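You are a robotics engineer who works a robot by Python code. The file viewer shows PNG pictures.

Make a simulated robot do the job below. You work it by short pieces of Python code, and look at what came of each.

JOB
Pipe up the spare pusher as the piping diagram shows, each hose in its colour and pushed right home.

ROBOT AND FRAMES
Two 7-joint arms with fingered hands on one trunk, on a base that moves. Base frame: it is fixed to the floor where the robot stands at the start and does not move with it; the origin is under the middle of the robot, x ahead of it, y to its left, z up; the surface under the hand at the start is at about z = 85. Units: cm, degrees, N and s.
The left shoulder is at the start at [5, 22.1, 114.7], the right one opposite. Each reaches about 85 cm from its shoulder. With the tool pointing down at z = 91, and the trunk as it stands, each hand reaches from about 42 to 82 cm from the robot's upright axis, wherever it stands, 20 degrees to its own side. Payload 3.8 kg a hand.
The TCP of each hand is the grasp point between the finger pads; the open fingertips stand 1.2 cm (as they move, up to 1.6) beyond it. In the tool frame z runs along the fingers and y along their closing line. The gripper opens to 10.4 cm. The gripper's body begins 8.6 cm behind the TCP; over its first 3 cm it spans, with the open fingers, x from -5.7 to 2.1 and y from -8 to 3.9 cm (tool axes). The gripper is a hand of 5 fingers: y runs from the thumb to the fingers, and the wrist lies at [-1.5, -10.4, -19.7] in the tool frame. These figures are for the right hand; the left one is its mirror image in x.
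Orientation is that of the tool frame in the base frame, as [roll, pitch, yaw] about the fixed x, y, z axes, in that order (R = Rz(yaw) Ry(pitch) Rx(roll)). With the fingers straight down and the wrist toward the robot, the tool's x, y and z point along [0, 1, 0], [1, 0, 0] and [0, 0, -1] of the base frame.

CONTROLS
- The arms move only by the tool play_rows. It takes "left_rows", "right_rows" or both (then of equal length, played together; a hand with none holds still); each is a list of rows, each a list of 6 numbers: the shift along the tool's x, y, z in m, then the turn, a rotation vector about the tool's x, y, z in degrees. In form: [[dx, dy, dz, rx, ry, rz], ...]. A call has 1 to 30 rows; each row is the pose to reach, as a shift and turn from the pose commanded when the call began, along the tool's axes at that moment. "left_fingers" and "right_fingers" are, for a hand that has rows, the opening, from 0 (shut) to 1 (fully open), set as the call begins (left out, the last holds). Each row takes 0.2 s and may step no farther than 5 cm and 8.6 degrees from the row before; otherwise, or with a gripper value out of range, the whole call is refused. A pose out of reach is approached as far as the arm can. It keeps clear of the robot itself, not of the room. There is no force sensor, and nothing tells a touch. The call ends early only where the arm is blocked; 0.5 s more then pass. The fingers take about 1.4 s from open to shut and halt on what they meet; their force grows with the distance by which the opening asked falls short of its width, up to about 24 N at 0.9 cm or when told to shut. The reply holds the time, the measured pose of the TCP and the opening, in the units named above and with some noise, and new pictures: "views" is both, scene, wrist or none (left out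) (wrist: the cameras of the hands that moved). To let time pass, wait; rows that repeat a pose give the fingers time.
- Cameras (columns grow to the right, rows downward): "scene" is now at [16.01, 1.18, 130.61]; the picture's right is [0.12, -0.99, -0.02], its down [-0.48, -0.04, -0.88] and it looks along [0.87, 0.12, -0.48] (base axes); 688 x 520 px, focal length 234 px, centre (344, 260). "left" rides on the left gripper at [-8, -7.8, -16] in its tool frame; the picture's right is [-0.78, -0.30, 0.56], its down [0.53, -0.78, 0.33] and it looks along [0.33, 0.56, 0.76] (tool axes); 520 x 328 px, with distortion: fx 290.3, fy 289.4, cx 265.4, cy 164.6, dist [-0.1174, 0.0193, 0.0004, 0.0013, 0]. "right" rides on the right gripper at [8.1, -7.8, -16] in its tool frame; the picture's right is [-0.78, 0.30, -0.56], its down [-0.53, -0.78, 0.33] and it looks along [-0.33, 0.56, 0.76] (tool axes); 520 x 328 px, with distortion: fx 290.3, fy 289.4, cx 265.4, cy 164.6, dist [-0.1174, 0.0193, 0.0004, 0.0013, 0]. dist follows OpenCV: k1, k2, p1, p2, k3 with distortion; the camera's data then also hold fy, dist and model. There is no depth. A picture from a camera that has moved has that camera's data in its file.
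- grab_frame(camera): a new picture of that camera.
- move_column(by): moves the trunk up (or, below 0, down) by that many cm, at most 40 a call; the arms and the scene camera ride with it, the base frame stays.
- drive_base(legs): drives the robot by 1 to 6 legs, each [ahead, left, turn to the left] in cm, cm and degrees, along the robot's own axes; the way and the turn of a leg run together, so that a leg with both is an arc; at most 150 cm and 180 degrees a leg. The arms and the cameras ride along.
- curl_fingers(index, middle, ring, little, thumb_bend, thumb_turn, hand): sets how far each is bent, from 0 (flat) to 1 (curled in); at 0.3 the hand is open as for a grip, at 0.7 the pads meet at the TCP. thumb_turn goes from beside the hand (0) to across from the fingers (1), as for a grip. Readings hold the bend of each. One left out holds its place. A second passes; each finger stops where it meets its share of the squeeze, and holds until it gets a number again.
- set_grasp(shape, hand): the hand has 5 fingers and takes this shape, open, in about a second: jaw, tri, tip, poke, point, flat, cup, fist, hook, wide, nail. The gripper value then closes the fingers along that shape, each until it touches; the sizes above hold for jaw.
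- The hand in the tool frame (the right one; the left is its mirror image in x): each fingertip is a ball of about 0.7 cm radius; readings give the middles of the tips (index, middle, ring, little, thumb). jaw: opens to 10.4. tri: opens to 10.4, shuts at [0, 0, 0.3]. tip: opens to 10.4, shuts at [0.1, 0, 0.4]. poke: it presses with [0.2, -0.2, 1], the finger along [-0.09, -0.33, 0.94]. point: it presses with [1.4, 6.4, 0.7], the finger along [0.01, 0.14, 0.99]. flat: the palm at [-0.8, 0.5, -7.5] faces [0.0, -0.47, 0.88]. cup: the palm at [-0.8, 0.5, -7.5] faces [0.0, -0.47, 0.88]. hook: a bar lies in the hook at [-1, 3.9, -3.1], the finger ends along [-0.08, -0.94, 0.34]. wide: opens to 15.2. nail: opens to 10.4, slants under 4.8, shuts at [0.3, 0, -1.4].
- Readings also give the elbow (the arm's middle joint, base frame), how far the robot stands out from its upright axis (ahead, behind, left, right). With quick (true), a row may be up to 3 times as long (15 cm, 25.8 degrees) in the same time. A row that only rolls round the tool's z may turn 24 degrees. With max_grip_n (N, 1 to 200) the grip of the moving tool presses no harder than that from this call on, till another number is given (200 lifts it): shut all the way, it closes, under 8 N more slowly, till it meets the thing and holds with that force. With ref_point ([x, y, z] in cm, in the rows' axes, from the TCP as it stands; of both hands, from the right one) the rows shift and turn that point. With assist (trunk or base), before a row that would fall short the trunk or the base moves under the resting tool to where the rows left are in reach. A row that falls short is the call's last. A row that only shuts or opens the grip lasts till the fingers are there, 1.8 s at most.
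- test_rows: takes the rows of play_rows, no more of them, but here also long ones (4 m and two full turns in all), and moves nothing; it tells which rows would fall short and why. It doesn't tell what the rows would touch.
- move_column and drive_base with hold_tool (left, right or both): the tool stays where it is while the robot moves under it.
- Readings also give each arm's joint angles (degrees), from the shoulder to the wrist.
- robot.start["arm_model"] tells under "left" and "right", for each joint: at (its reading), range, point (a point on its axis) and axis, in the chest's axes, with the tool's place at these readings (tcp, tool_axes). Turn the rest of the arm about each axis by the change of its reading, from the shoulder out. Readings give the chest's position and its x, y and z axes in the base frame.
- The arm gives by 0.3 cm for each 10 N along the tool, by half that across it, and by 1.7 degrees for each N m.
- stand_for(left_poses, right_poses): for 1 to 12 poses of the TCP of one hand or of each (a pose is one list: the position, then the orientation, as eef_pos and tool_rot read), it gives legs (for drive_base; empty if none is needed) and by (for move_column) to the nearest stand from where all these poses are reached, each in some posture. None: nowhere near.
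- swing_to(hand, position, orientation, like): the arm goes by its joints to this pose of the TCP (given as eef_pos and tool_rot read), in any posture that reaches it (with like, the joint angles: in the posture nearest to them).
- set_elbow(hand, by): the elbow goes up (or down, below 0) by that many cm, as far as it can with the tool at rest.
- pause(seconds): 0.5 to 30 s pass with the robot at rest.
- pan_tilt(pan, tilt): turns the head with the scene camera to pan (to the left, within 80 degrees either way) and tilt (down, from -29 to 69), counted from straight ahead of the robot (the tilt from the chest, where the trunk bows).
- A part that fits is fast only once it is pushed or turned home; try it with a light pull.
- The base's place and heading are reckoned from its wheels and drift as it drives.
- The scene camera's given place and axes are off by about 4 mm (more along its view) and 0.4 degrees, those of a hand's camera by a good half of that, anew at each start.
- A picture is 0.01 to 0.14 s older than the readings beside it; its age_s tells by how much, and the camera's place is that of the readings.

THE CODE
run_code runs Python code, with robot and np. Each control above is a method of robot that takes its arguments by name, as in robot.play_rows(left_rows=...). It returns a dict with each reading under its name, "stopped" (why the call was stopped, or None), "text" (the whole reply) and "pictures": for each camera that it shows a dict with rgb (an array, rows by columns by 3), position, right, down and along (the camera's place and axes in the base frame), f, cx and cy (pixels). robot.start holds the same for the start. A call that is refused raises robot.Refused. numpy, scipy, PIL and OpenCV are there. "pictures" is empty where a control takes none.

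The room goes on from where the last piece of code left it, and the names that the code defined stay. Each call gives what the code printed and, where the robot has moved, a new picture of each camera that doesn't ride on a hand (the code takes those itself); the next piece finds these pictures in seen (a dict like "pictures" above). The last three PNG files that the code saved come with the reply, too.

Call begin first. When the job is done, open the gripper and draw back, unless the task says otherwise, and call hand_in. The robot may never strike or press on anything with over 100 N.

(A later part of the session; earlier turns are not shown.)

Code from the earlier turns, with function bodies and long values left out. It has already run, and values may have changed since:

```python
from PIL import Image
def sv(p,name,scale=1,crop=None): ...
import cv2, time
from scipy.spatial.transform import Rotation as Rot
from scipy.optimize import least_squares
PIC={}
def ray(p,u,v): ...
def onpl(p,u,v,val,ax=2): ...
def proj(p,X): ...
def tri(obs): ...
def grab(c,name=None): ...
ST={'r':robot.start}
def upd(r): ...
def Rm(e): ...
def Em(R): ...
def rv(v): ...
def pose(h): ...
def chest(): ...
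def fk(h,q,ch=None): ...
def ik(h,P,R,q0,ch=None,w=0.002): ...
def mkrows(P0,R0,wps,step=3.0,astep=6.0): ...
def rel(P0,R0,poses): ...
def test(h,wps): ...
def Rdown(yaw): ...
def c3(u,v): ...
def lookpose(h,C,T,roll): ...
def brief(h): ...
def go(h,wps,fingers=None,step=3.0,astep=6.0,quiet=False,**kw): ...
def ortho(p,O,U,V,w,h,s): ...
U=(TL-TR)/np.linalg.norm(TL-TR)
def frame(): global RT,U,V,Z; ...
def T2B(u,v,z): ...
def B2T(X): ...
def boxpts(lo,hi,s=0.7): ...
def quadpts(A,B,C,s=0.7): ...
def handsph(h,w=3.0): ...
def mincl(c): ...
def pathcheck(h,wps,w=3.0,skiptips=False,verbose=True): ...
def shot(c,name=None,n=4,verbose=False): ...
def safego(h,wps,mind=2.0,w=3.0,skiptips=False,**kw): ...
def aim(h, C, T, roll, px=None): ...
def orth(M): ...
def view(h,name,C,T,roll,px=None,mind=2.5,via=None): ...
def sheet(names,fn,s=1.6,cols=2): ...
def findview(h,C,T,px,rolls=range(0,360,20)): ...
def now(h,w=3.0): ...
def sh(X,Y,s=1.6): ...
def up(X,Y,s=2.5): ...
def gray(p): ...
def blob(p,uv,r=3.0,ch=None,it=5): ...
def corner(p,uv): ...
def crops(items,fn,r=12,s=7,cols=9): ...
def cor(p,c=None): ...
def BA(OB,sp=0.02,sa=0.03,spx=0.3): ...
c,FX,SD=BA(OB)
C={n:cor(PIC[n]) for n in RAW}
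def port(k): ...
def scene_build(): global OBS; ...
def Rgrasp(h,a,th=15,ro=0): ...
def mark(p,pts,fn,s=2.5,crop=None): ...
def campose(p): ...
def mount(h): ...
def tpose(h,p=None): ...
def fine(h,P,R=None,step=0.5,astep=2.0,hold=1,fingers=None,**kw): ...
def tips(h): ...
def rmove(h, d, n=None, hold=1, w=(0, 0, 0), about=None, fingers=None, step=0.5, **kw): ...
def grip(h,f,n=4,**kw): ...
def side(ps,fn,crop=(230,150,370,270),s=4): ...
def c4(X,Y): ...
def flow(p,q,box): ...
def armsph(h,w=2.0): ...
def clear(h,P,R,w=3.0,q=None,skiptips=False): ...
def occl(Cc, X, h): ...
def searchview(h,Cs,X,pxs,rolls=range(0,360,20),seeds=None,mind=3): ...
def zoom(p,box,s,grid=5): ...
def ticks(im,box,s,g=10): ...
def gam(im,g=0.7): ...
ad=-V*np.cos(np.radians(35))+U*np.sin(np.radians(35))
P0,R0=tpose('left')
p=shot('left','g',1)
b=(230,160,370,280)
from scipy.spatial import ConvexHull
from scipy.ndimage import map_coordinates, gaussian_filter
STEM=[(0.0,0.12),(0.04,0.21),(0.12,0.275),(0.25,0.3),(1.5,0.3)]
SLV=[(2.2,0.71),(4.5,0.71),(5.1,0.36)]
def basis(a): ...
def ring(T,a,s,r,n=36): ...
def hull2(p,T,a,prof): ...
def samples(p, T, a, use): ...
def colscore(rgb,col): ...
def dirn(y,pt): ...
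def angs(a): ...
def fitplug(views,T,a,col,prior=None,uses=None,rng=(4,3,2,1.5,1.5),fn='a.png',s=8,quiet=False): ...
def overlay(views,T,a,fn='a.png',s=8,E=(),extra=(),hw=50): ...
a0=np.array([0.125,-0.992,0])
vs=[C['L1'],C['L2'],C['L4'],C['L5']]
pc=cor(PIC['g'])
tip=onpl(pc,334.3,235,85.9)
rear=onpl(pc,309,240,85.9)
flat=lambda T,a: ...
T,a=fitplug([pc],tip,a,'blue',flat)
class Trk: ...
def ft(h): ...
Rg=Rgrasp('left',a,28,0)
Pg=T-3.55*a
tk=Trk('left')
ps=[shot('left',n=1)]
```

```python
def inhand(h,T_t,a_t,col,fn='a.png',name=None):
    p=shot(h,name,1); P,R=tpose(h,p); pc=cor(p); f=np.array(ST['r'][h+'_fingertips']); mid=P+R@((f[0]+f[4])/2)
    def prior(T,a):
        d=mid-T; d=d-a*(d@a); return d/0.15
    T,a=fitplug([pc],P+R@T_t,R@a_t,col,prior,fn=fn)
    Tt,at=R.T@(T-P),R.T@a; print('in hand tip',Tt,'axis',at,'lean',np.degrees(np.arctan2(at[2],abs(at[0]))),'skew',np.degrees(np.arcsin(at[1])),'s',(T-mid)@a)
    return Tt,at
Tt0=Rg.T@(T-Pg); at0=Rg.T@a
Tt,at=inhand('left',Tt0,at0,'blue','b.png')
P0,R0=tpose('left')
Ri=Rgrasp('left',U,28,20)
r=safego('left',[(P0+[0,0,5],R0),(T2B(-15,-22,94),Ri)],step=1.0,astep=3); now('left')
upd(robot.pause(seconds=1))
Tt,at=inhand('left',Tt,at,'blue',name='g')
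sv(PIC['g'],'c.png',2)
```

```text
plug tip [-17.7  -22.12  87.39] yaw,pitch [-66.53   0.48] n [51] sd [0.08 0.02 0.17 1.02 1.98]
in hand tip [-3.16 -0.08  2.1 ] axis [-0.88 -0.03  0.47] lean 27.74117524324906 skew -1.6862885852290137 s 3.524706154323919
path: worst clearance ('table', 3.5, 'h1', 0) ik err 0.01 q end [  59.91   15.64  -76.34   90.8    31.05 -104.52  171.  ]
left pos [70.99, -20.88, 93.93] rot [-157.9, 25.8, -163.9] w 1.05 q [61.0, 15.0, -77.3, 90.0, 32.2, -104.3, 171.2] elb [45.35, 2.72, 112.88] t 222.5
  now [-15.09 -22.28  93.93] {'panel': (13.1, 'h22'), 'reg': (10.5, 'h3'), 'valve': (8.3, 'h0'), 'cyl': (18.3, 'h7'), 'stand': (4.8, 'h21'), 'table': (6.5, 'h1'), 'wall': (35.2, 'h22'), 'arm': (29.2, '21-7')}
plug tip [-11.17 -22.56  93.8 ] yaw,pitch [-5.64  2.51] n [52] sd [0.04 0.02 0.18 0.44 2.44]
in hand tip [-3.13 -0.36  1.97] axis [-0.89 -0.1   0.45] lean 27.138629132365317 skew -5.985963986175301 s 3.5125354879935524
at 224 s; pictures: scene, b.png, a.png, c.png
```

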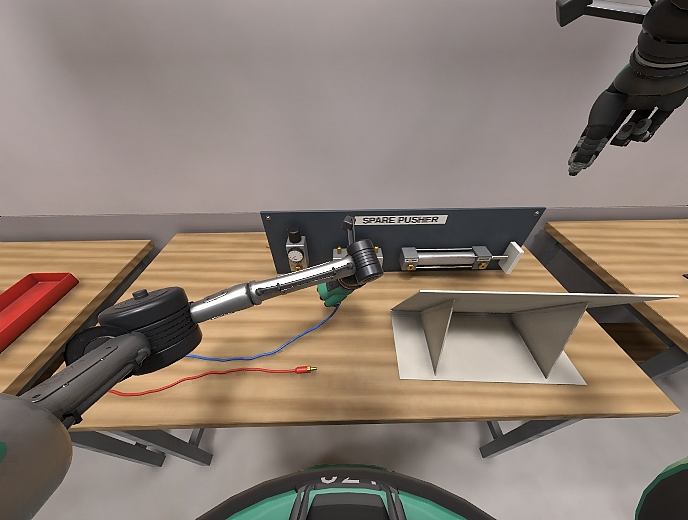

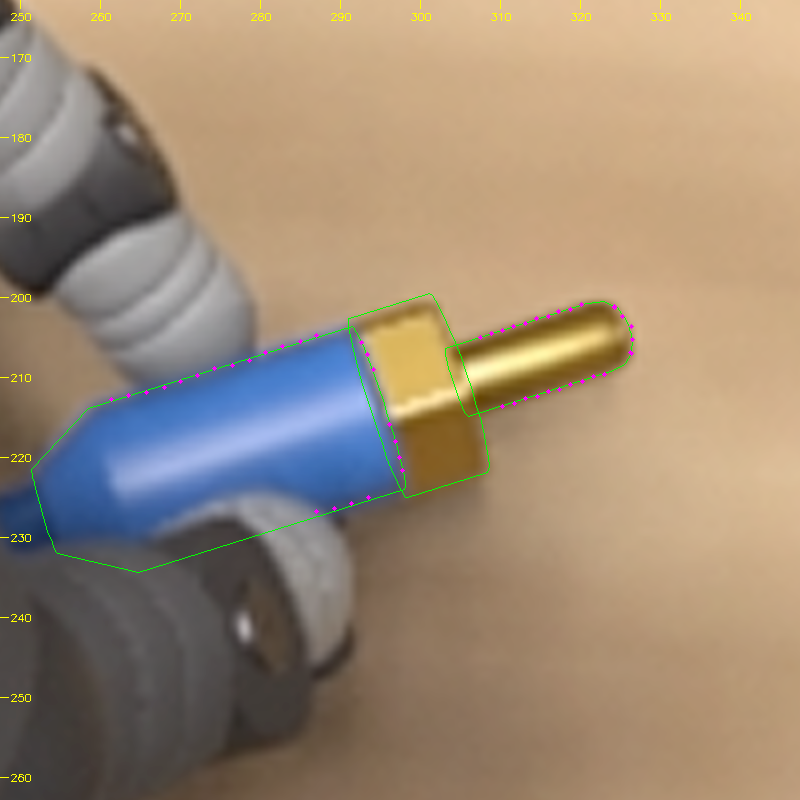

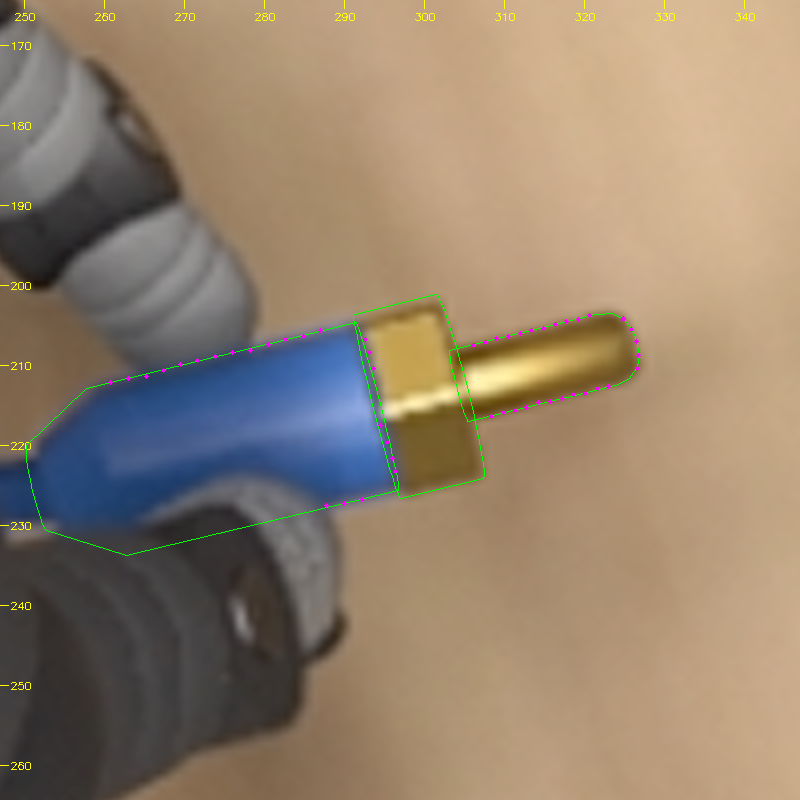

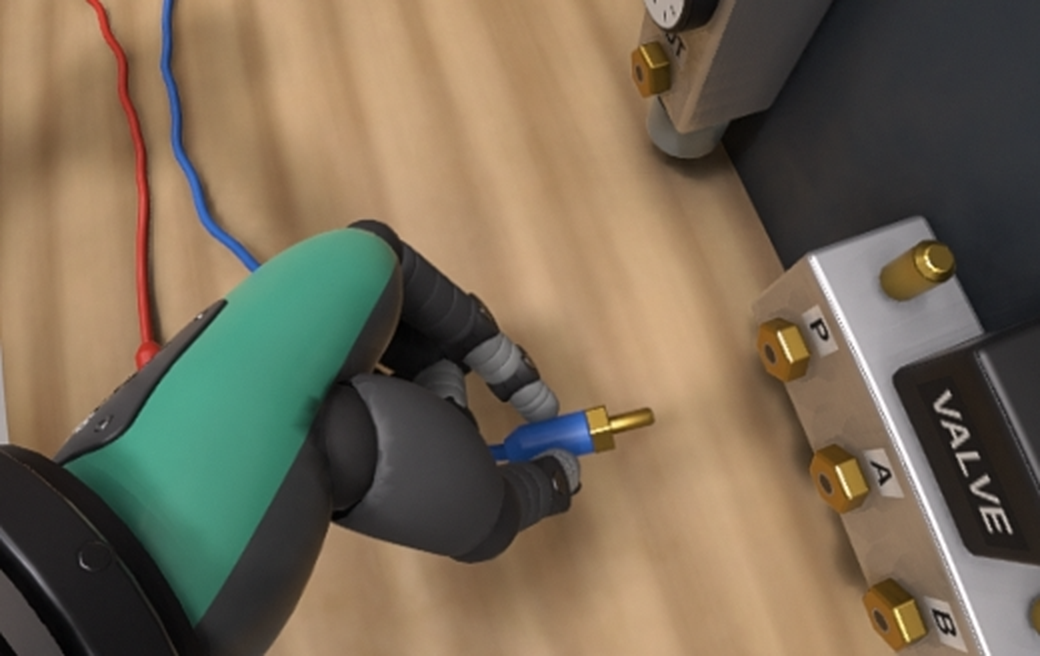

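```python
r=upd(robot.set_elbow(hand='left',by=-4)); brief('left'); now('left')
def toolfor(h,tipX,Tt,at,Rnow):
    # smallest turn that makes the plug axis point along U, tip at tipX
    a=Rnow@at; w=np.cross(a,U); n=np.linalg.norm(w); R=(Rot.from_rotvec(w/n*np.arcsin(n)).as_matrix() if n>1e-6 else np.eye(3))@Rnow
    return tipX-R@Tt,R
tk=Trk('left')
P,R=toolfor('left',port('P')-1.2*U,Tt,at,tk.est()[1])
print(pathcheck('left',(P,R),1.4))
tk.to(P,R); brief('left'); now('left')
Tt,at=inhand('left',Tt,at,'blue',name='g')
t0=time.time()
Cs=[(u,v,z) for u in(-10,-16) for v in(-50,-60) for z in(104,112,120)]
res=searchview('right',Cs,port('P')-1.5*U,[(150,130),(70,180)],range(0,360,30),mind=2.5); print(time.time()-t0)
```

```text
left pos [70.96, -20.86, 93.91] rot [-157.9, 25.8, -163.9] w 0.01 q [52.1, 12.3, -67.2, 89.8, 21.2, -107.8, 163.7] elb [43.17, 1.43, 109.6] t 227.6
  now [-15.12 -22.26  93.91] {'panel': (13.1, 'h22'), 'reg': (10.6, 'h3'), 'valve': (8.3, 'h0'), 'cyl': (18.4, 'h7'), 'stand': (4.8, 'h21'), 'table': (6.5, 'h1'), 'wall': (35.2, 'h22'), 'arm': (29.1, '21-7')}
path: worst clearance ('valve', 4.1, 'h0', 1) ik err 0.01 q end [  55.56    6.39  -65.07   73.87   22.49 -104.05  162.34]
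(('valve', 4.1, 'h0', 1), np.float64(0.009072170670384651), array([  55.56,    6.39,  -65.07,   73.87,   22.49, -104.05,  162.34]))
to [-10.78 -21.88  92.82] meas-target [ 0.08 -0.07  0.17] [ 0.05 -0.09  0.18] [ 0.07 -0.32 -0.04] w 0.01
left pos [75.29, -20.09, 93.0] rot [-158.5, 23.7, -158.6] w 0.01 q [55.2, 6.1, -64.5, 74.3, 21.6, -104.6, 162.2] elb [44.81, -1.68, 110.94] t 230.3
  now [-10.73 -21.97  93.  ] {'panel': (7.8, 'h22'), 'reg': (7.3, 'h5'), 'valve': (4.1, 'h0'), 'cyl': (16.4, 'h7'), 'stand': (7.3, 'h21'), 'table': (5.6, 'h1'), 'wall': (29.9, 'h22'), 'arm': (28.6, '21-7')}
Traceback (most recent call last):
  File "code43", line 11, in <module>
    Tt,at=inhand('left',Tt,at,'blue',name='g')
          ~~~~~~^^^^^^^^^^^^^^^^^^^^^^^^^^^^^^
  File "code42", line 6, in inhand
    T,a=fitplug([pc],P+R@T_t,R@a_t,col,prior,fn=fn)
        ~~~~~~~^^^^^^^^^^^^^^^^^^^^^^^^^^^^^^^^^^^^
  File "code40", line 69, in fitplug
    so=least_squares(f,x,x_scale=[.1,.1,.1,2,2]); x=so.x
  File "code40", line 67, in f
    r=np.concatenate(r); r=np.sign(r)*np.sqrt(2*np.log1p(r*r/2))
ValueError: need at least one array to concatenate
at 231 s; pictures: scene
```

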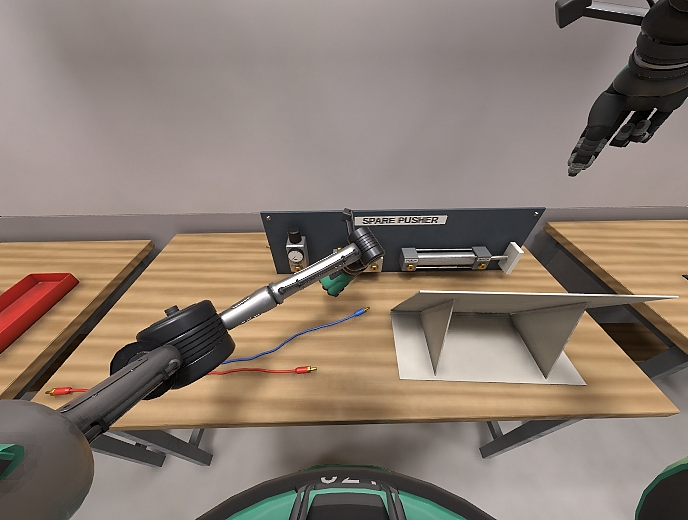

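```python
sc=seen['scene']
T=onpl(sc,370,308,85.9); Rr=onpl(sc,355,314.5,85.9); a=(T-Rr)/np.linalg.norm(T-Rr); print(B2T(T),angs(a))
def z2(n,X,Y): return (C[n],*sh(X,Y))
for obs in ([z2('L3',1088,88),z2('L4',216,638)],):
    X,res=tri([(p,*corner(p,(u,v))) for p,u,v in obs]); print('panel TL',B2T(X),res)
grip('left',0.3,3)
P0,R0=pose('left')
Rv=Rgrasp('left',dirn(-40,0),15,0)
r=safego('left',[(T2B(-18,-20,97),Rv)],mind=2)
upd(robot.set_grasp(shape='tri',hand='left')); grip('left',0.28,3)
p=shot('left','g',1); sv(p,'a.png',2)
print(proj(cor(p),T))
```

```text
[-14.96 -30.88  85.9 ] (np.float64(-64.71367645999763), np.float64(0.0))
panel TL [  0.09  -0.07 108.84] [0.01 0.01]
grip 3.08 [0.58, 0.93, 0.95, 0.96, 0.59, 1.0] [[-0.04, 2.28, 0.41], [0.82, -0.36, -4.66], [0.03, -2.29, 0.34]]
path: worst clearance ('valve', 4.9, 'h0', 0) ik err 0.0 q end [  62.01   22.75  -78.79  104.36   24.43 -106.93  126.4 ]
left pos [67.73, -18.9, 96.93] rot [180.0, 15.0, 146.0] w 3.08 q [61.1, 22.7, -77.8, 104.8, 23.6, -107.5, 125.6] elb [44.49, 6.54, 113.75] t 236.3
grip 2.99 [0.58, 0.59, 0.95, 0.96, 0.58, 1.0] [[-0.76, 2.2, 0.37], [0.91, 2.18, 0.37], [-0.01, -2.24, 0.32]]
[433.2  277.01]
at 239 s; pictures: scene, a.png
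```

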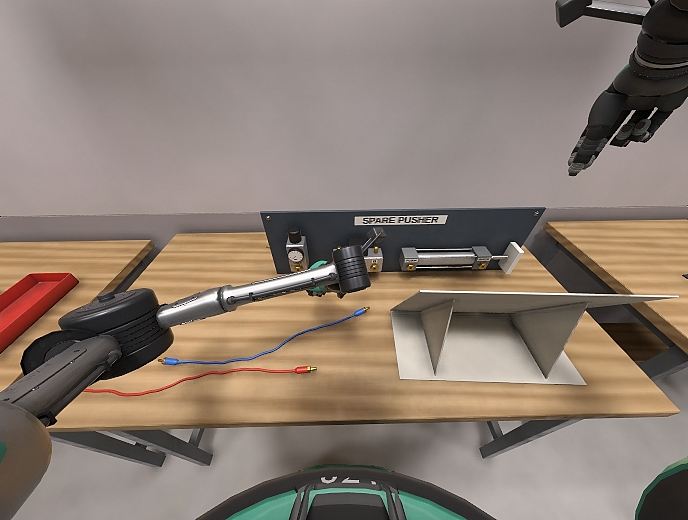

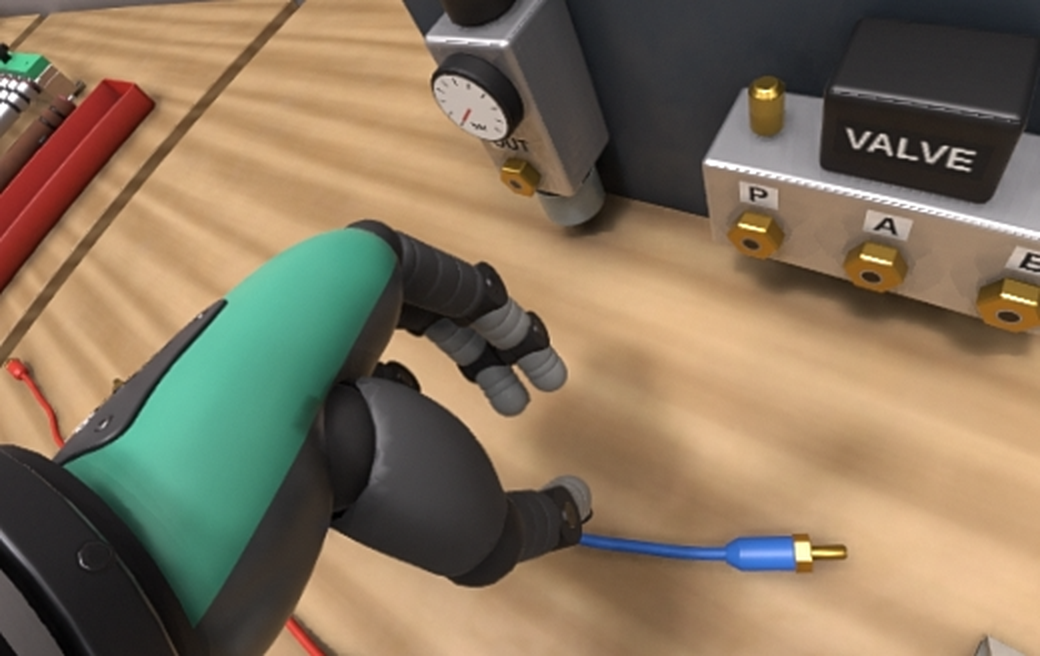

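```python
flat=lambda T,a:np.array([(T[2]-85.92)/0.03,a[2]/0.005])
def locate(p,tipuv,rearuv,col,fn='a.png'):
    pc=cor(p); t=onpl(pc,*tipuv,85.92); r_=onpl(pc,*rearuv,85.92); a=(t-r_)/np.linalg.norm(t-r_)
    return fitplug([pc],t,a,col,flat,fn=fn)
T,a=locate(PIC['g'],(423.3,275.7),(364,277),'blue')
for th in(7,15):
  for dy in(0,10,20):
    a2=rv([0,0,dy])@a
    Rg=Rgrasp('left',a2,th,0); Pg=T-3.35*a; Pg[2]=86.3
    q,e,ea=ik('left',Pg,Rg,ST['r']['left_joint angles']); print(th,dy,q,e,clear('left',Pg,Rg,3,q,True))
```

```text
plug tip [-15.21 -30.11  85.93] yaw,pitch [-61.85  -0.05] n [53] sd [0.02 0.02 0.06 0.44 0.56]
7 0 [ 59.17  10.83 -87.68  82.73  20.86 -86.33 109.36] 0.000510403929645313 {'panel': (11.9, 'h5'), 'reg': (13.8, 'h13'), 'valve': (6.8, 'h5'), 'cyl': (15.3, 'h22'), 'stand': (1.1, 'h21'), 'table': (1.7, 'h7'), 'wall': (34.9, 'h5'), 'arm': (28.5, '22-2')}
7 10 [ 58.33   6.83 -86.16  78.22  20.8  -92.2  115.96] 0.0005778184373182627 {'panel': (12.3, 'h5'), 'reg': (14.3, 'h6'), 'valve': (7.2, 'h5'), 'cyl': (13.7, 'h22'), 'stand': (-0.8, 'h21'), 'table': (1.7, 'h7'), 'wall': (35.2, 'h5'), 'arm': (28.1, '22-2')}
7 20 [ 57.62   2.62 -84.36  72.73  21.05 -97.26 122.23] 0.0006889480490228218 {'panel': (12.7, 'h5'), 'reg': (14.4, 'h6'), 'valve': (7.6, 'h5'), 'cyl': (12.1, 'h22'), 'stand': (-2.5, 'h21'), 'table': (1.7, 'h7'), 'wall': (35.7, 'h5'), 'arm': (28.0, '22-2')}
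15 0 [ 57.39  15.73 -87.77  88.41  16.83 -80.89 115.28] 0.0004058630482410835 {'panel': (12.2, 'h5'), 'reg': (13.7, 'h16'), 'valve': (7.1, 'h5'), 'cyl': (16.6, 'h3'), 'stand': (1.0, 'h22'), 'table': (1.6, 'h7'), 'wall': (35.2, 'h5'), 'arm': (29.6, '22-2')}
15 10 [ 56.55  11.62 -86.68  84.72  16.38 -87.83 122.25] 0.0004386798877798323 {'panel': (12.6, 'h5'), 'reg': (14.1, 'h6'), 'valve': (7.6, 'h5'), 'cyl': (15.8, 'h22'), 'stand': (1.5, 'h21'), 'table': (1.6, 'h7'), 'wall': (35.6, 'h5'), 'arm': (28.9, '22-2')}
15 20 [ 55.82   7.24 -85.28  79.95  16.44 -93.94 128.78] 0.0005110641937384994 {'panel': (13.2, 'h5'), 'reg': (14.4, 'h6'), 'valve': (8.1, 'h5'), 'cyl': (14.4, 'h22'), 'stand': (-0.7, 'h21'), 'table': (1.6, 'h7'), 'wall': (36.2, 'h5'), 'arm': (28.5, '22-2')}
at 239 s; pictures: a.png
```

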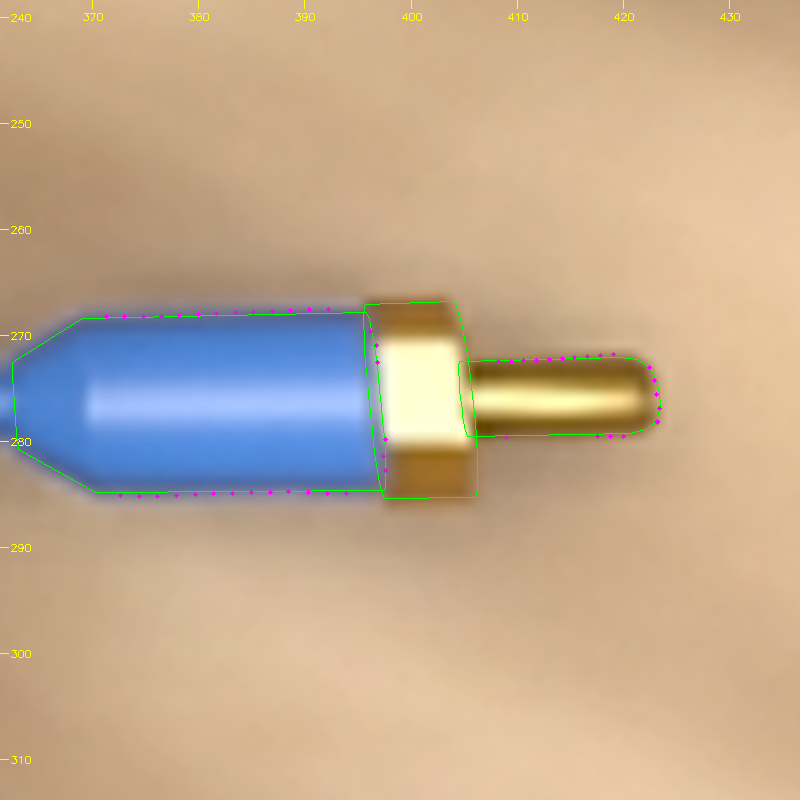

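```python
def pick(h,T,a,col,th=7,dy=0,s=3.35,z=86.27,F=10,mind=2.0,via=None,refit=True):
    Rg=Rgrasp(h,rv([0,0,dy])@a,th,0); Pg=T-s*a; Pg[2]=z
    r=safego(h,(via or [])+[(Pg+[0,0,2.5],Rg)],mind=mind,skiptips=True,fingers=0.28)
    if r is None: return None
    tk=Trk(h); now(h)
    tk.to(Pg+[0,0,1.6],Rg)
    if refit:
        p=shot(h,n=1); P1,R1=tpose(h,p); Pe,Re=tk.est()
        T2,a2=fitplug([cor(p)],T,a,col,flat,fn='b.png'); T2=T2+(Pe-P1)*[1,1,0]
        if np.linalg.norm(T2-T)<0.6: T,a=(T+2*T2)/3,a2; Rg=Rgrasp(h,rv([0,0,dy])@a,th,0); Pg=T-s*a; Pg[2]=z
        else: print('refit differs'); return None
    for dz in(0.8,0.3,0): tk.to(Pg+[0,0,dz],Rg)
    ps=[shot(h,n=1)]
    grip(h,0,8,max_grip_n=F); ps.append(shot(h,n=1))
    for dz in(0.5,1.0):
        tk.by([0,0,dz],step=0.25); ps.append(shot(h,n=1))
    side(ps,'c.png',(230,160,340,270) if h=='left' else (190,160,300,270),3.7)
    return Rg.T@(T-Pg),Rg.T@a,tk
def inhand(h,T_t,a_t,col,fn='a.png',name=None,rng=(6,4,3,2,1.5,1.5)):
    p=shot(h,name,1); P,R=tpose(h,p); pc=cor(p); f=np.array(ST['r'][h+'_fingertips'])
    fm=(f[0]+f[1])/2 if ST['r'][h+'_shape']!='tip' else f[0]
    mid=P+R@((fm+f[4])/2)
    def prior(T,a):
        d=mid-T; d=d-a*(d@a); return d/0.2
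    T,a=fitplug([pc],P+R@T_t,R@a_t,col,prior,fn=fn,rng=rng)
    Tt,at=R.T@(T-P),R.T@a; print('in hand tip',Tt,'axis',at,'lean %.1f skew %.1f s %.2f'%(np.degrees(np.arctan2(at[2],abs(at[0]))),np.degrees(np.arcsin(at[1])),(T-mid)@a),'tips',f[[0,1,4]].tolist())
    return Tt,at
out=pick('left',T,a,'blue',7,-8)
if out:
    Tt,at,tk=out; at=np.array([-np.cos(.12),0,np.sin(.12)]); Tt=3.35*at+[0,0,.35]; Tt,at=inhand('left',Tt,at,'blue')
```

```text
path: worst clearance ('stand', 1.7, 'h22', 3) ik err 0.01 q end [ 61.79  14.76 -87.51  88.72  23.12 -83.84 102.99]
NOT MOVED
at 239 s; pictures: none, as the robot has not moved
```

```python
Rg=Rgrasp('left',rv([0,0,-10])@a,7,0)
out=pick('left',T,a,'blue',7,-10,via=[(T2B(-15.5,-20,94),Rg),(T2B(-16,-23,90),Rg)],mind=1.5)
if out:
    Tt,at,tk=out; at=np.array([-np.cos(.12),0,np.sin(.12)]); Tt=3.35*at+[0,0,.35]; Tt,at=inhand('left',Tt,at,'blue')
```

```text
path: worst clearance ('stand', 1.4, 'h22', 8) ik err 0.01 q end [ 61.15  15.45 -86.78  89.34  22.59 -82.73 100.84]
NOT MOVED
at 239 s; pictures: none, as the robot has not moved
```

```python
pts=np.array([FX['dBACK'],FX['dPUSH'],FX['dA'],T2B(-15.99,-36.0,85.29)]); cc=pts.mean(0); nn=np.linalg.svd(pts-cc)[2][2]; print(RT.T@nn,(pts-cc)@nn)
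def onplane(p,uv): o,d=ray(p,*uv); return B2T(o+d*((cc-o)@nn)/(d@nn))
print('TL',onplane(C['R5'],sh(1543,561)),'edge',onplane(C['R4'],sh(386,1047)),onplane(C['R3'],sh(1046,523)),'BR',onplane(C['R4'],sh(527,581)),'top',onplane(C['R4'],sh(580,1045)),onplane(C['R4'],sh(828,577)))
```

```text
[-0.87  0.05 -0.48] [-0.    0.01 -0.   -0.  ]
TL [-30.57 -35.5  111.81] edge [-26.79 -35.83 104.92] [-25.05 -35.63 101.78] BR [-16.18 -79.1   81.29] top [-31.03 -42.7  111.93] [-31.27 -75.29 109.08]
at 239 s; pictures: none, as the robot has not moved
```

```python
out=pick('left',T,a,'blue',7,-10,via=[(T2B(-15.5,-20,94),Rg),(T2B(-16,-23,90),Rg)],mind=1.0)
if out:
    Tt,at,tk=out; at=np.array([-np.cos(.12),0,np.sin(.12)]); Tt=3.35*at+[0,0,.35]; Tt,at=inhand('left',Tt,at,'blue')
```

```text
path: worst clearance ('stand', 1.4, 'h22', 8) ik err 0.01 q end [ 61.15  15.45 -86.78  89.34  22.59 -82.73 100.84]
left pos [69.98, -25.74, 88.61] rot [179.7, 6.9, 114.5] w 2.98 q [62.0, 15.4, -87.6, 89.5, 23.0, -82.9, 101.6] elb [45.47, 2.92, 112.74] t 241.8
  now [-16.62 -27.    88.61] {'panel': (11.5, 'h5'), 'reg': (12.7, 'h13'), 'valve': (6.5, 'h5'), 'cyl': (15.6, 'h3'), 'stand': (1.4, 'h22'), 'table': (2.2, 'h1'), 'wall': (34.5, 'h5'), 'arm': (27.7, '22-2')}
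to [-16.79 -27.15  87.87] meas-target [-0.01 -0.09  0.01] [ 0.03 -0.06  0.09] [ 0.19 -0.29  0.18] w 2.98
plug tip [-15.3  -30.11  85.93] yaw,pitch [-62.28  -0.01] n [55] sd [0.02 0.03 0.06 0.48 0.57]
to [-16.82 -27.11  87.07] meas-target [ 0.06 -0.07  0.02] [ 0.03  0.07 -0.01] [0.13 0.3  0.07] w 2.98
to [-16.82 -27.11  86.57] meas-target [-0.03 -0.02  0.11] [ 0.06 -0.14  0.12] [-0.35  0.37 -0.38] w 2.98
to [-16.82 -27.11  86.27] meas-target [-0.09 -0.03 -0.01] [-0.07 -0.06  0.12] [-0.28  0.34 -0.45] w 2.99
grip 1.09 [0.67, 0.68, 1.0, 1.0, 0.65, 1.0] [[-0.86, 1.1, 0.39], [0.86, 1.15, 0.27], [-0.02, -1.41, 0.24]]
to [-16.83 -27.12  86.78] meas-target [ 0.12 -0.    0.01] [-0.02  0.06  0.14] [-0.27  0.18 -0.41] w 1.09
to [-16.82 -27.13  87.81] meas-target [-0.01 -0.01  0.03] [ 0.09 -0.12  0.05] [-0.21  0.26 -0.22] w 1.09
plug tip [-15.76 -30.29  87.26] yaw,pitch [-68.68  -2.85] n [50] sd [0.05 0.07 0.17 1.7  3.41]
in hand tip [-3.23  0.09  0.99] axis [-0.98  0.07  0.17] lean 10.0 skew 4.0 s 3.28 tips [[-0.94, 1.13, 0.36], [0.86, 1.15, 0.27], [-0.02, -1.41, 0.24]]
at 249 s; pictures: scene, b.png, c.png, a.png
```

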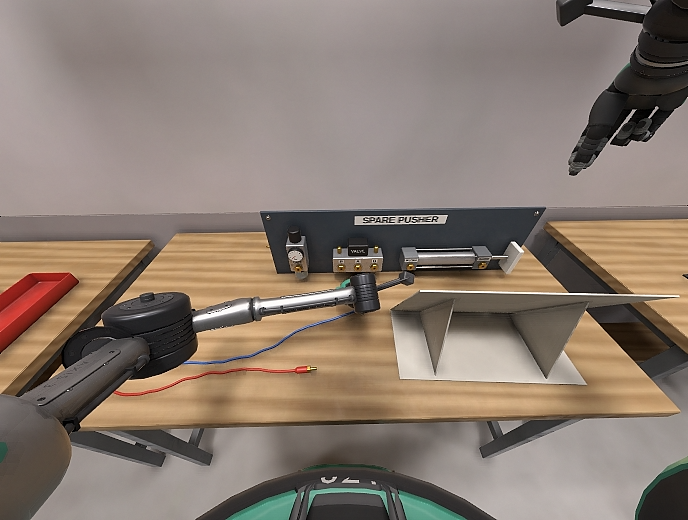

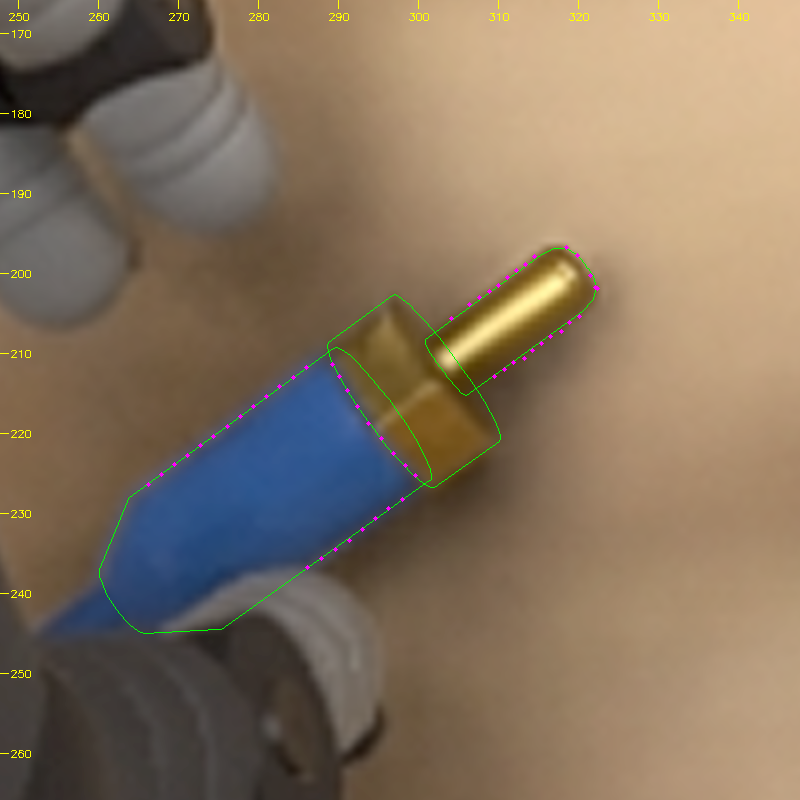

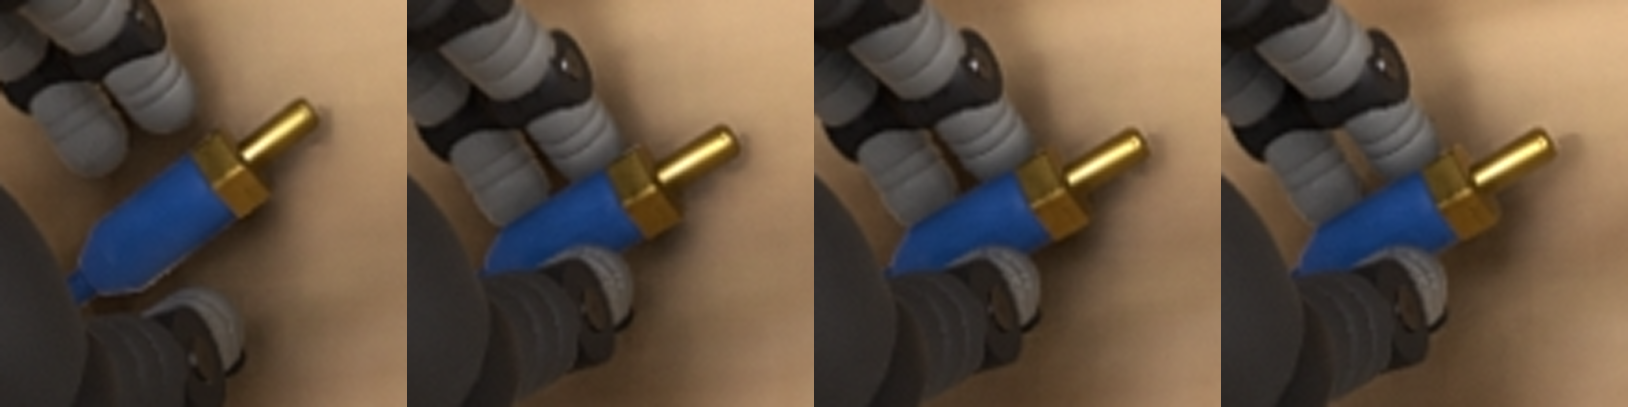

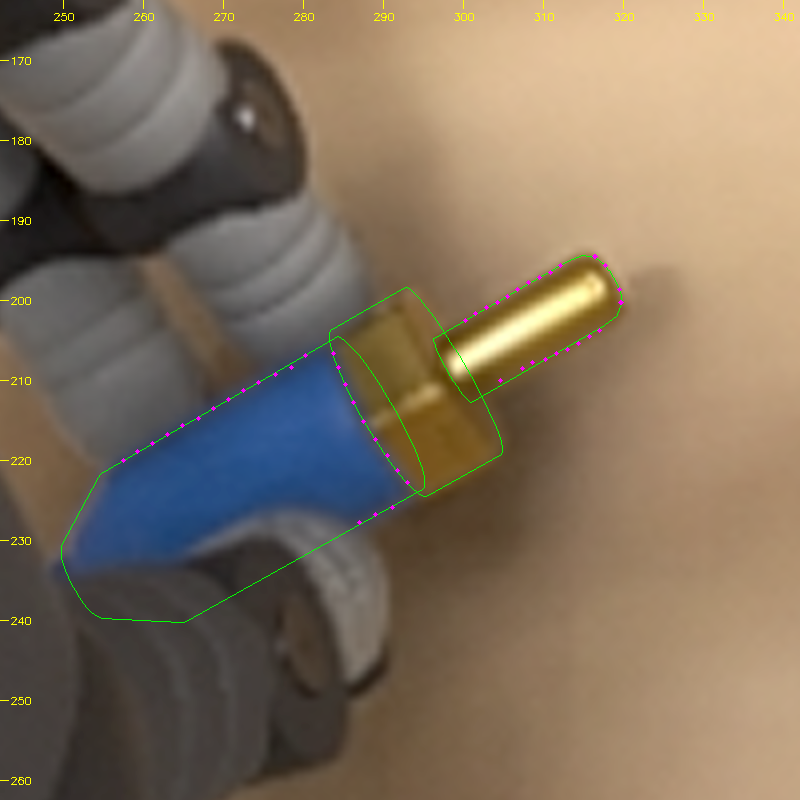

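```python
ref=shot('left',n=1)
def drift(h,ref):
    p=shot(h,n=1); P,R=tpose(h,ref); c=proj(cor(ref),P+R@(Tt-1.6*at)).astype(int)
    print('drift px',flow(ref,p,(c[0]-9,c[1]-9,c[0]+9,c[1]+9)),'w',ST['r'][h+'_gripper_width'],np.array(ST['r'][h+'_fingertips'])[[0,1,4]].tolist()); return p
tk.to(T2B(-16,-21,88.5)); ps=[drift('left',ref)]
grip('left',0,5,max_grip_n=14); ps.append(drift('left',ref))
upd(robot.pause(seconds=5)); ps.append(drift('left',ref))
upd(robot.pause(seconds=10)); ps.append(drift('left',ref))
side(ps,'a.png',(230,160,340,270),3.7)
```

```text
to [-16.  -21.   88.5] meas-target [-0.07 -0.03  0.14] [-0.03 -0.03  0.07] [-0.16 -0.08  0.37] w 1.03
drift px [0.08 0.36] w 1.03 [[-0.91, 1.05, 0.36], [0.86, 1.15, 0.27], [-0.02, -1.41, 0.24]]
grip 0.96 [0.69, 0.68, 1.0, 1.0, 0.65, 1.0] [[-0.89, 0.94, 0.35], [0.89, 1.02, 0.29], [0.09, -1.39, 0.32]]
drift px [0.26 2.23] w 0.96 [[-0.89, 0.94, 0.35], [0.89, 1.02, 0.29], [0.09, -1.39, 0.32]]
drift px [0.11 1.29] w 1.0 [[-0.77, 0.89, 0.33], [0.77, 1.02, 0.26], [0.04, -1.43, 0.31]]
drift px [0.74 1.52] w 0.81 [[-0.92, 1.03, 0.39], [0.82, 0.99, 0.38], [0.04, -1.43, 0.31]]
at 268 s; pictures: scene, a.png
```

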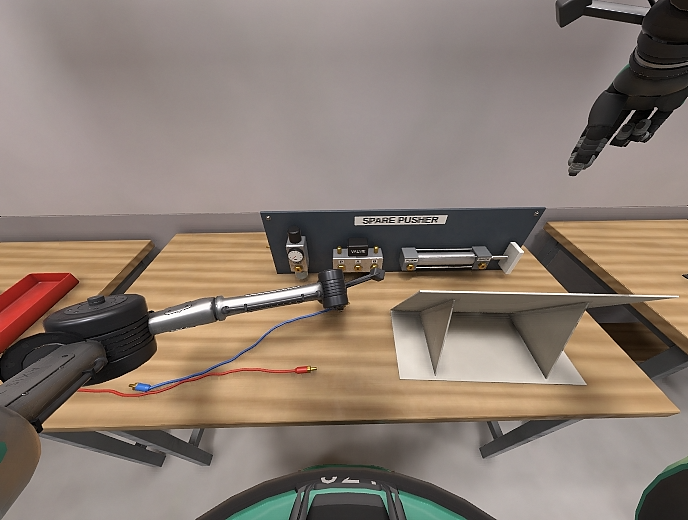

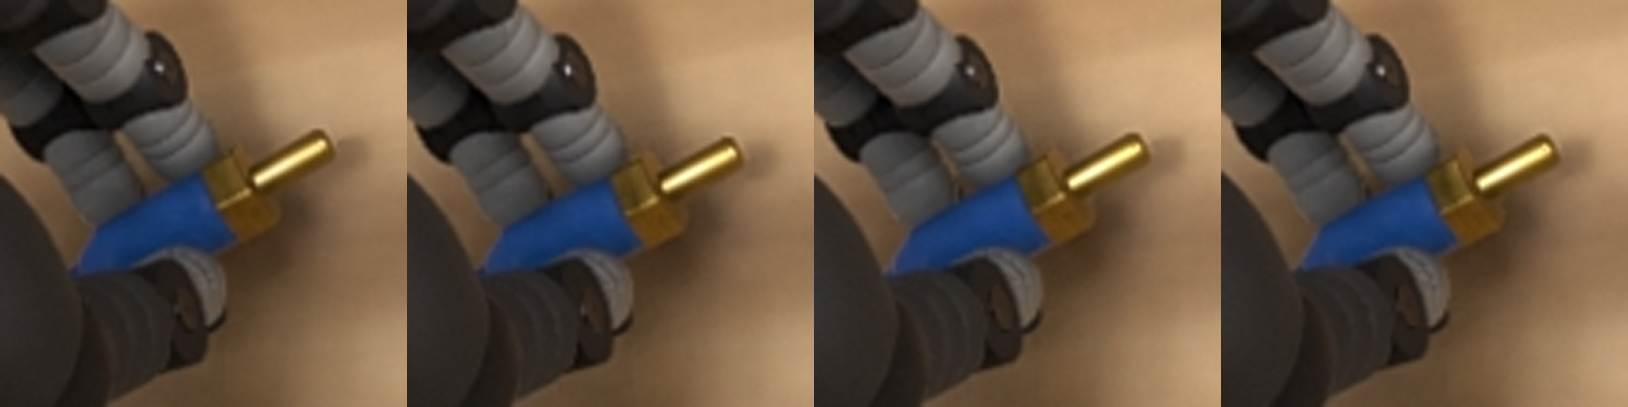

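```python
Tt,at=inhand('left',Tt,at,'blue')
P0,R0=tpose('left')
Ri=Rgrasp('left',U,7,22)
P,R=toolfor('left',port('P')-2.0*U,Tt,at,Ri)
Rmid=R0@Rot.from_rotvec(Rot.from_matrix(R0.T@R).as_rotvec()*0.3).as_matrix()
r=safego('left',[(P0+[0,0,2],Rmid),(P-2*U,R),(P,R)],step=1.0,astep=3,mind=1.0,w=1.4); now('left')
upd(robot.pause(seconds=0.5))
Tt,at=inhand('left',Tt,at,'blue',name='g'); sv(PIC['g'],'b.png',2)
t0=time.time()
Cs=[(u,v,z) for u in(-10,-16) for v in(-50,-60) for z in(104,112,120)]
res=searchview('right',Cs,port('P')-1.5*U,[(150,130),(70,180)],range(0,360,30),mind=2.5); print(time.time()-t0)
```

```text
8.52 -106.29   78.06  -31.54   85.51  -49.73] ('stand', 3.1, 'h6')
(-10, -60, 112) (70, 180) 90 2.5 [-15.22 -41.16 112.42] [-123.14   63.44  -40.41] [  94.18   49.53 -102.4    64.44  -19.99   93.94  -21.5 ] ('panel', 6.8, 'h22')
(-10, -60, 112) (70, 180) 120 2.5 [ -9.92 -40.58 114.27] [ 169.12   68.32 -117.35] [ 86.12  36.36 -87.72  40.41 -17.88 102.32   8.59] ('panel', 7.0, 'h22')
(-10, -60, 120) (150, 130) 0 2.5 [-17.73 -46.5  108.15] [-98.51 -15.19  16.6 ] [  92.75   67.37 -101.84   83.81  -41.1    68.5  -105.99] ('stand', 5.6, 'h13')
(-10, -60, 120) (150, 130) 30 2.5 [-17.41 -43.83 111.87] [-96.28   8.95  -1.34] [ 100.39   66.81 -105.12   88.47  -39.12   71.37  -70.4 ] ('stand', 5.4, 'h13')
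(-10, -60, 120) (150, 130) 60 2.5 [-14.84 -41.71 115.04] [-102.36   32.52  -21.36] [ 103.79   60.96 -104.72   84.34  -34.14   75.02  -37.87] ('stand', 9.2, 'h6')
(-10, -60, 120) (150, 130) 90 2.5 [-10.72 -40.72 116.81] [-123.12   51.44  -53.34] [ 103.12   51.67 -102.37   71.91  -28.68   79.38   -8.95] ('arm', 9.1, '1-21')
(-10, -60, 120) (150, 130) 120 2.5 [ -6.15 -41.11 116.7 ] [-163.85   55.38 -104.36] [ 97.57  40.03 -95.08  51.39 -28.02  86.22  17.97] ('panel', 7.9, 'h2')
(-10, -60, 120) (150, 130) 330 2.5 [-15.72 -49.01 104.87] [-110.2   -37.08   39.67] [  81.24   61.9   -91.37   70.9   -42.03   69.27 -141.8 ] ('stand', 5.1, 'fa5')
(-10, -60, 120) (70, 180) 0 2.5 [-17.83 -50.3  104.93] [-113.97  -12.61   21.87] [  96.72   67.2  -105.1    84.    -55.8    70.43 -102.51] ('stand', 5.2, 'h13')
(-10, -60, 120) (70, 180) 30 2.5 [-19.92 -47.13 109.12] [-109.54   11.22    4.  ] [ 103.27   65.56 -107.41   86.86  -49.57   81.82  -70.42] ('stand', 3.9, 'h13')
(-10, -60, 120) (70, 180) 60 2.5 [-19.11 -43.89 113.68] [-113.16   35.23  -15.28] [ 106.03   59.05 -107.21   81.23  -37.4    90.33  -41.03] ('stand', 6.7, 'h13')
(-10, -60, 120) (70, 180) 90 2.5 [-15.61 -41.45 117.38] [-132.13   55.7   -46.9 ] [ 104.23   49.61 -104.47   67.69  -24.81   96.07  -13.39] ('arm', 10.1, '1-21')
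(-10, -60, 120) (70, 180) 120 2.5 [-10.37 -40.46 119.25] [-178.29   61.1  -104.65] [ 96.47  37.85 -93.39  45.9  -20.32 101.49  14.92] ('arm', 9.7, '1-21')
(-10, -60, 120) (70, 180) 330 2.5 [-13.4  -52.55 102.24] [-127.53  -33.45   45.1 ] [  85.39   63.18  -95.61   72.99  -54.77   61.29 -137.72] ('stand', 6.0, 'fa5')
(-16, -50, 104) (70, 180) 150 2.5 [ -5.46 -33.79 106.95] [127.62  43.37 178.81] [  87.8    35.28 -116.94   52.93 -155.17  -70.73 -160.05] ('panel', 3.5, 'h2')
(-16, -50, 112) (150, 130) 150 2.5 [ -4.31 -35.11 107.11] [ 162.74   39.33 -161.98] [ 109.36   31.93 -137.74   63.88 -163.    -54.12 -148.26] ('panel', 2.6, 'h2')
(-16, -50, 112) (70, 180) 150 2.5 [ -6.12 -33.14 111.3 ] [ 145.52   43.95 -166.52] [ 102.96   36.77 -125.12   62.81 -163.    -63.62 -151.99] ('arm', 3.3, '5-21')
(-16, -50, 120) (150, 130) 300 2.5 [-16.25 -42.74 101.84] [-142.09  -43.97   67.77] [  83.57   65.61  -96.35   91.89  -57.34   44.96 -145.73] ('stand', 4.2, 'fa6')
(-16, -50, 120) (150, 130) 330 2.5 [-19.56 -40.06 103.54] [-117.82  -33.07   31.68] [  93.81   70.17 -106.83  104.32  -62.15   43.92 -106.76] ('stand', 3.1, 'h11')
(-16, -50, 120) (70, 180) 60 2.5 [-21.6  -33.25 111.59] [-121.11   31.91  -32.06] [ 110.64   57.61 -110.26  104.25  -45.55   67.61  -11.91] ('stand', 2.6, 'h6')
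(-16, -50, 120) (70, 180) 150 2.5 [ -6.93 -33.05 116.4 ] [ 159.24   42.16 -154.32] [ 118.25   32.23 -137.41   65.66 -163.    -64.89 -146.22] ('arm', 3.4, '3-21')
(-16, -50, 120) (70, 180) 180 2.5 [ -3.14 -36.52 114.05] [149.08  22.12 179.41] [ 110.79   33.48 -133.16   57.75 -162.1   -59.15 -121.96] ('panel', 3.7, 'h2')
(-16, -50, 120) (70, 180) 300 2.5 [-12.82 -46.28 101.07] [-157.96  -38.57   70.31] [  90.55   66.91 -103.84   94.68  -75.78   35.98 -132.01] ('stand', 4.9, 'fa6')
(-16, -50, 120) (70, 180) 330 2.5 [-18.11 -44.32 101.41] [-134.38  -28.91   36.27] [  99.39   70.49 -111.54  105.93  -82.11   46.4   -93.45] ('stand', 3.8, 'h11')
(-16, -60, 104) (150, 130) 90 2.5 [-12.51 -41.09 107.55] [-110.53   71.38  -54.64] [  87.59   60.44 -105.39   80.17   -7.19   63.62  -24.4 ] ('stand', 3.5, 'fa5')
(-16, -60, 104) (150, 130) 150 2.5 [ -4.9  -43.9  103.96] [ 139.52   41.04 -174.9 ] [  87.63   34.72 -125.28   37.06 -156.96  -81.85 -155.58] ('panel', 3.1, 'h2')
(-16, -60, 104) (70, 180) 90 2.5 [-17.42 -41.   108.41] [-108.61   74.27  -37.79] [  88.89   58.94 -107.59   76.67   -7.26   80.75  -27.64] ('stand', 2.8, 'h14')
(-16, -60, 104) (70, 180) 120 2.5 [-12.02 -41.78 109.88] [ 135.03   71.79 -160.52] [ 81.56  49.53 -98.09  58.52   0.76  87.46   0.94] ('stand', 3.7, 'fa4')
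(-16, -60, 104) (70, 180) 150 2.5 [ -6.76 -43.37 108.54] [120.77  43.88 178.36] [  83.7    33.89 -119.02   31.82 -151.22  -95.16 -156.84] ('stand', 3.3, 'fa3')
(-16, -60, 112) (150, 130) 60 2.5 [-17.23 -40.55 110.44] [-93.8   40.01 -27.7 ] [ 100.39   70.05 -111.09   97.88  -26.21   57.06  -38.9 ] ('stand', 3.5, 'h15')
(-16, -60, 112) (150, 130) 90 2.5 [-12.94 -40.68 112.06] [-120.1    61.47  -62.23] [ 100.33   62.29 -108.86   86.89  -19.18   61.79  -10.93] ('stand', 8.0, 'h14')
(-16, -60, 112) (150, 130) 120 2.5 [ -8.54 -41.93 111.58] [-178.7    62.08 -128.52] [  96.08   53.49 -105.09   70.84  -13.8    67.23   15.06] ('panel', 6.4, 'h2')
(-16, -60, 112) (150, 130) 150 2.5 [ -5.22 -43.94 109.13] [ 153.58   41.04 -164.43] [ 104.23   38.42 -134.62   51.45 -163.    -73.85 -151.34] ('panel', 3.4, 'h2')
(-16, -60, 112) (70, 180) 90 2.5 [-17.86 -40.55 112.83] [-125.97   65.43  -52.93] [ 101.31   61.   -110.41   83.69  -15.95   78.62  -15.48] ('stand', 6.0, 'h5')
(-16, -60, 112) (70, 180) 120 2.5 [-12.47 -40.93 114.48] [ 163.3    67.52 -132.71] [  94.99   52.62 -104.33   67.53   -5.65   82.25    9.61] ('arm', 8.7, '1-21')
(-16, -60, 112) (70, 180) 150 2.5 [ -7.16 -42.62 113.52] [ 135.54   45.03 -170.06] [  98.32   40.83 -122.78   48.64 -161.31  -84.84 -152.6 ] ('panel', 5.8, 'h2')
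(-16, -60, 120) (150, 130) 60 2.5 [-17.74 -41.08 115.39] [-102.4    34.1   -31.25] [ 110.76   70.51 -110.65  100.54  -36.55   63.4   -26.03] ('stand', 6.6, 'h15')
(-16, -60, 120) (150, 130) 90 2.5 [-13.47 -40.83 117.07] [-124.56   52.75  -64.34] [ 110.41   61.82 -109.29   89.18  -28.75   66.15    0.7 ] ('arm', 8.6, '1-21')
(-16, -60, 120) (150, 130) 120 2.5 [ -9.04 -42.   116.84] [-166.63   55.5  -116.52] [ 106.56   53.1  -107.1    73.62  -22.61   69.72   25.03] ('panel', 9.8, 'h2')
(-16, -60, 120) (150, 130) 180 2.5 [ -4.15 -47.03 111.41] [ 155.77   16.65 -177.32] [ 107.11   32.58 -141.32   40.15 -163.    -77.3  -119.49] ('panel', 3.3, 'h2')
(-16, -60, 120) (150, 130) 300 2.5 [-16.67 -50.22 103.08] [-135.77  -51.09   65.52] [  75.15   68.29  -87.2    78.42  -40.68   57.86 -166.16] ('stand', 3.1, 'fa5')
(-16, -60, 120) (150, 130) 330 2.5 [-20.08 -47.95 105.15] [-108.51  -36.27   28.79] [  92.71   75.72 -106.84   93.    -40.81   54.17 -131.75] ('stand', 3.5, 'h11')
(-16, -60, 120) (70, 180) 60 2.5 [-22.35 -42.47 114.1 ] [-113.     36.81  -25.05] [ 112.67   69.07 -112.3    97.91  -37.17   79.55  -28.96] ('stand', 3.4, 'h6')
(-16, -60, 120) (70, 180) 90 2.5 [-18.41 -40.72 117.75] [-133.44   57.11  -57.86] [ 111.35   60.5  -110.78   86.    -22.63   82.13   -4.74] ('stand', 8.3, 'h5')
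(-16, -60, 120) (70, 180) 120 2.5 [-13.03 -40.68 119.5 ] [ 178.44   61.21 -117.39] [ 105.6    52.41 -106.44   70.53  -12.35   83.08   19.08] ('arm', 9.3, '1-21')
(-16, -60, 120) (70, 180) 150 2.5 [ -7.67 -42.34 118.88] [ 148.25   44.39 -159.45] [ 112.86   39.73 -133.23   53.89 -163.    -83.13 -147.85] ('panel', 9.9, 'h2')
(-16, -60, 120) (70, 180) 180 2.5 [ -3.75 -45.27 116.05] [140.26  20.88 178.6 ] [ 103.5    36.29 -129.83   40.01 -158.69  -80.   -122.46] ('panel', 5.5, 'h2')
(-16, -60, 120) (70, 180) 300 2.5 [-13.11 -53.46 101.8 ] [-152.73  -45.91   69.21] [  81.91   70.35  -95.01   81.34  -49.34   44.28 -161.75] ('stand', 3.7, 'fa6')
(-16, -60, 120) (70, 180) 330 2.5 [-18.47 -51.79 102.42] [-125.83  -32.77   34.3 ] [  97.74   76.63 -110.81   94.63  -58.87   50.14 -121.95] ('stand', 4.1, 'h11')
15.073095560073853
at 275 s; pictures: scene, a.png, b.png
```

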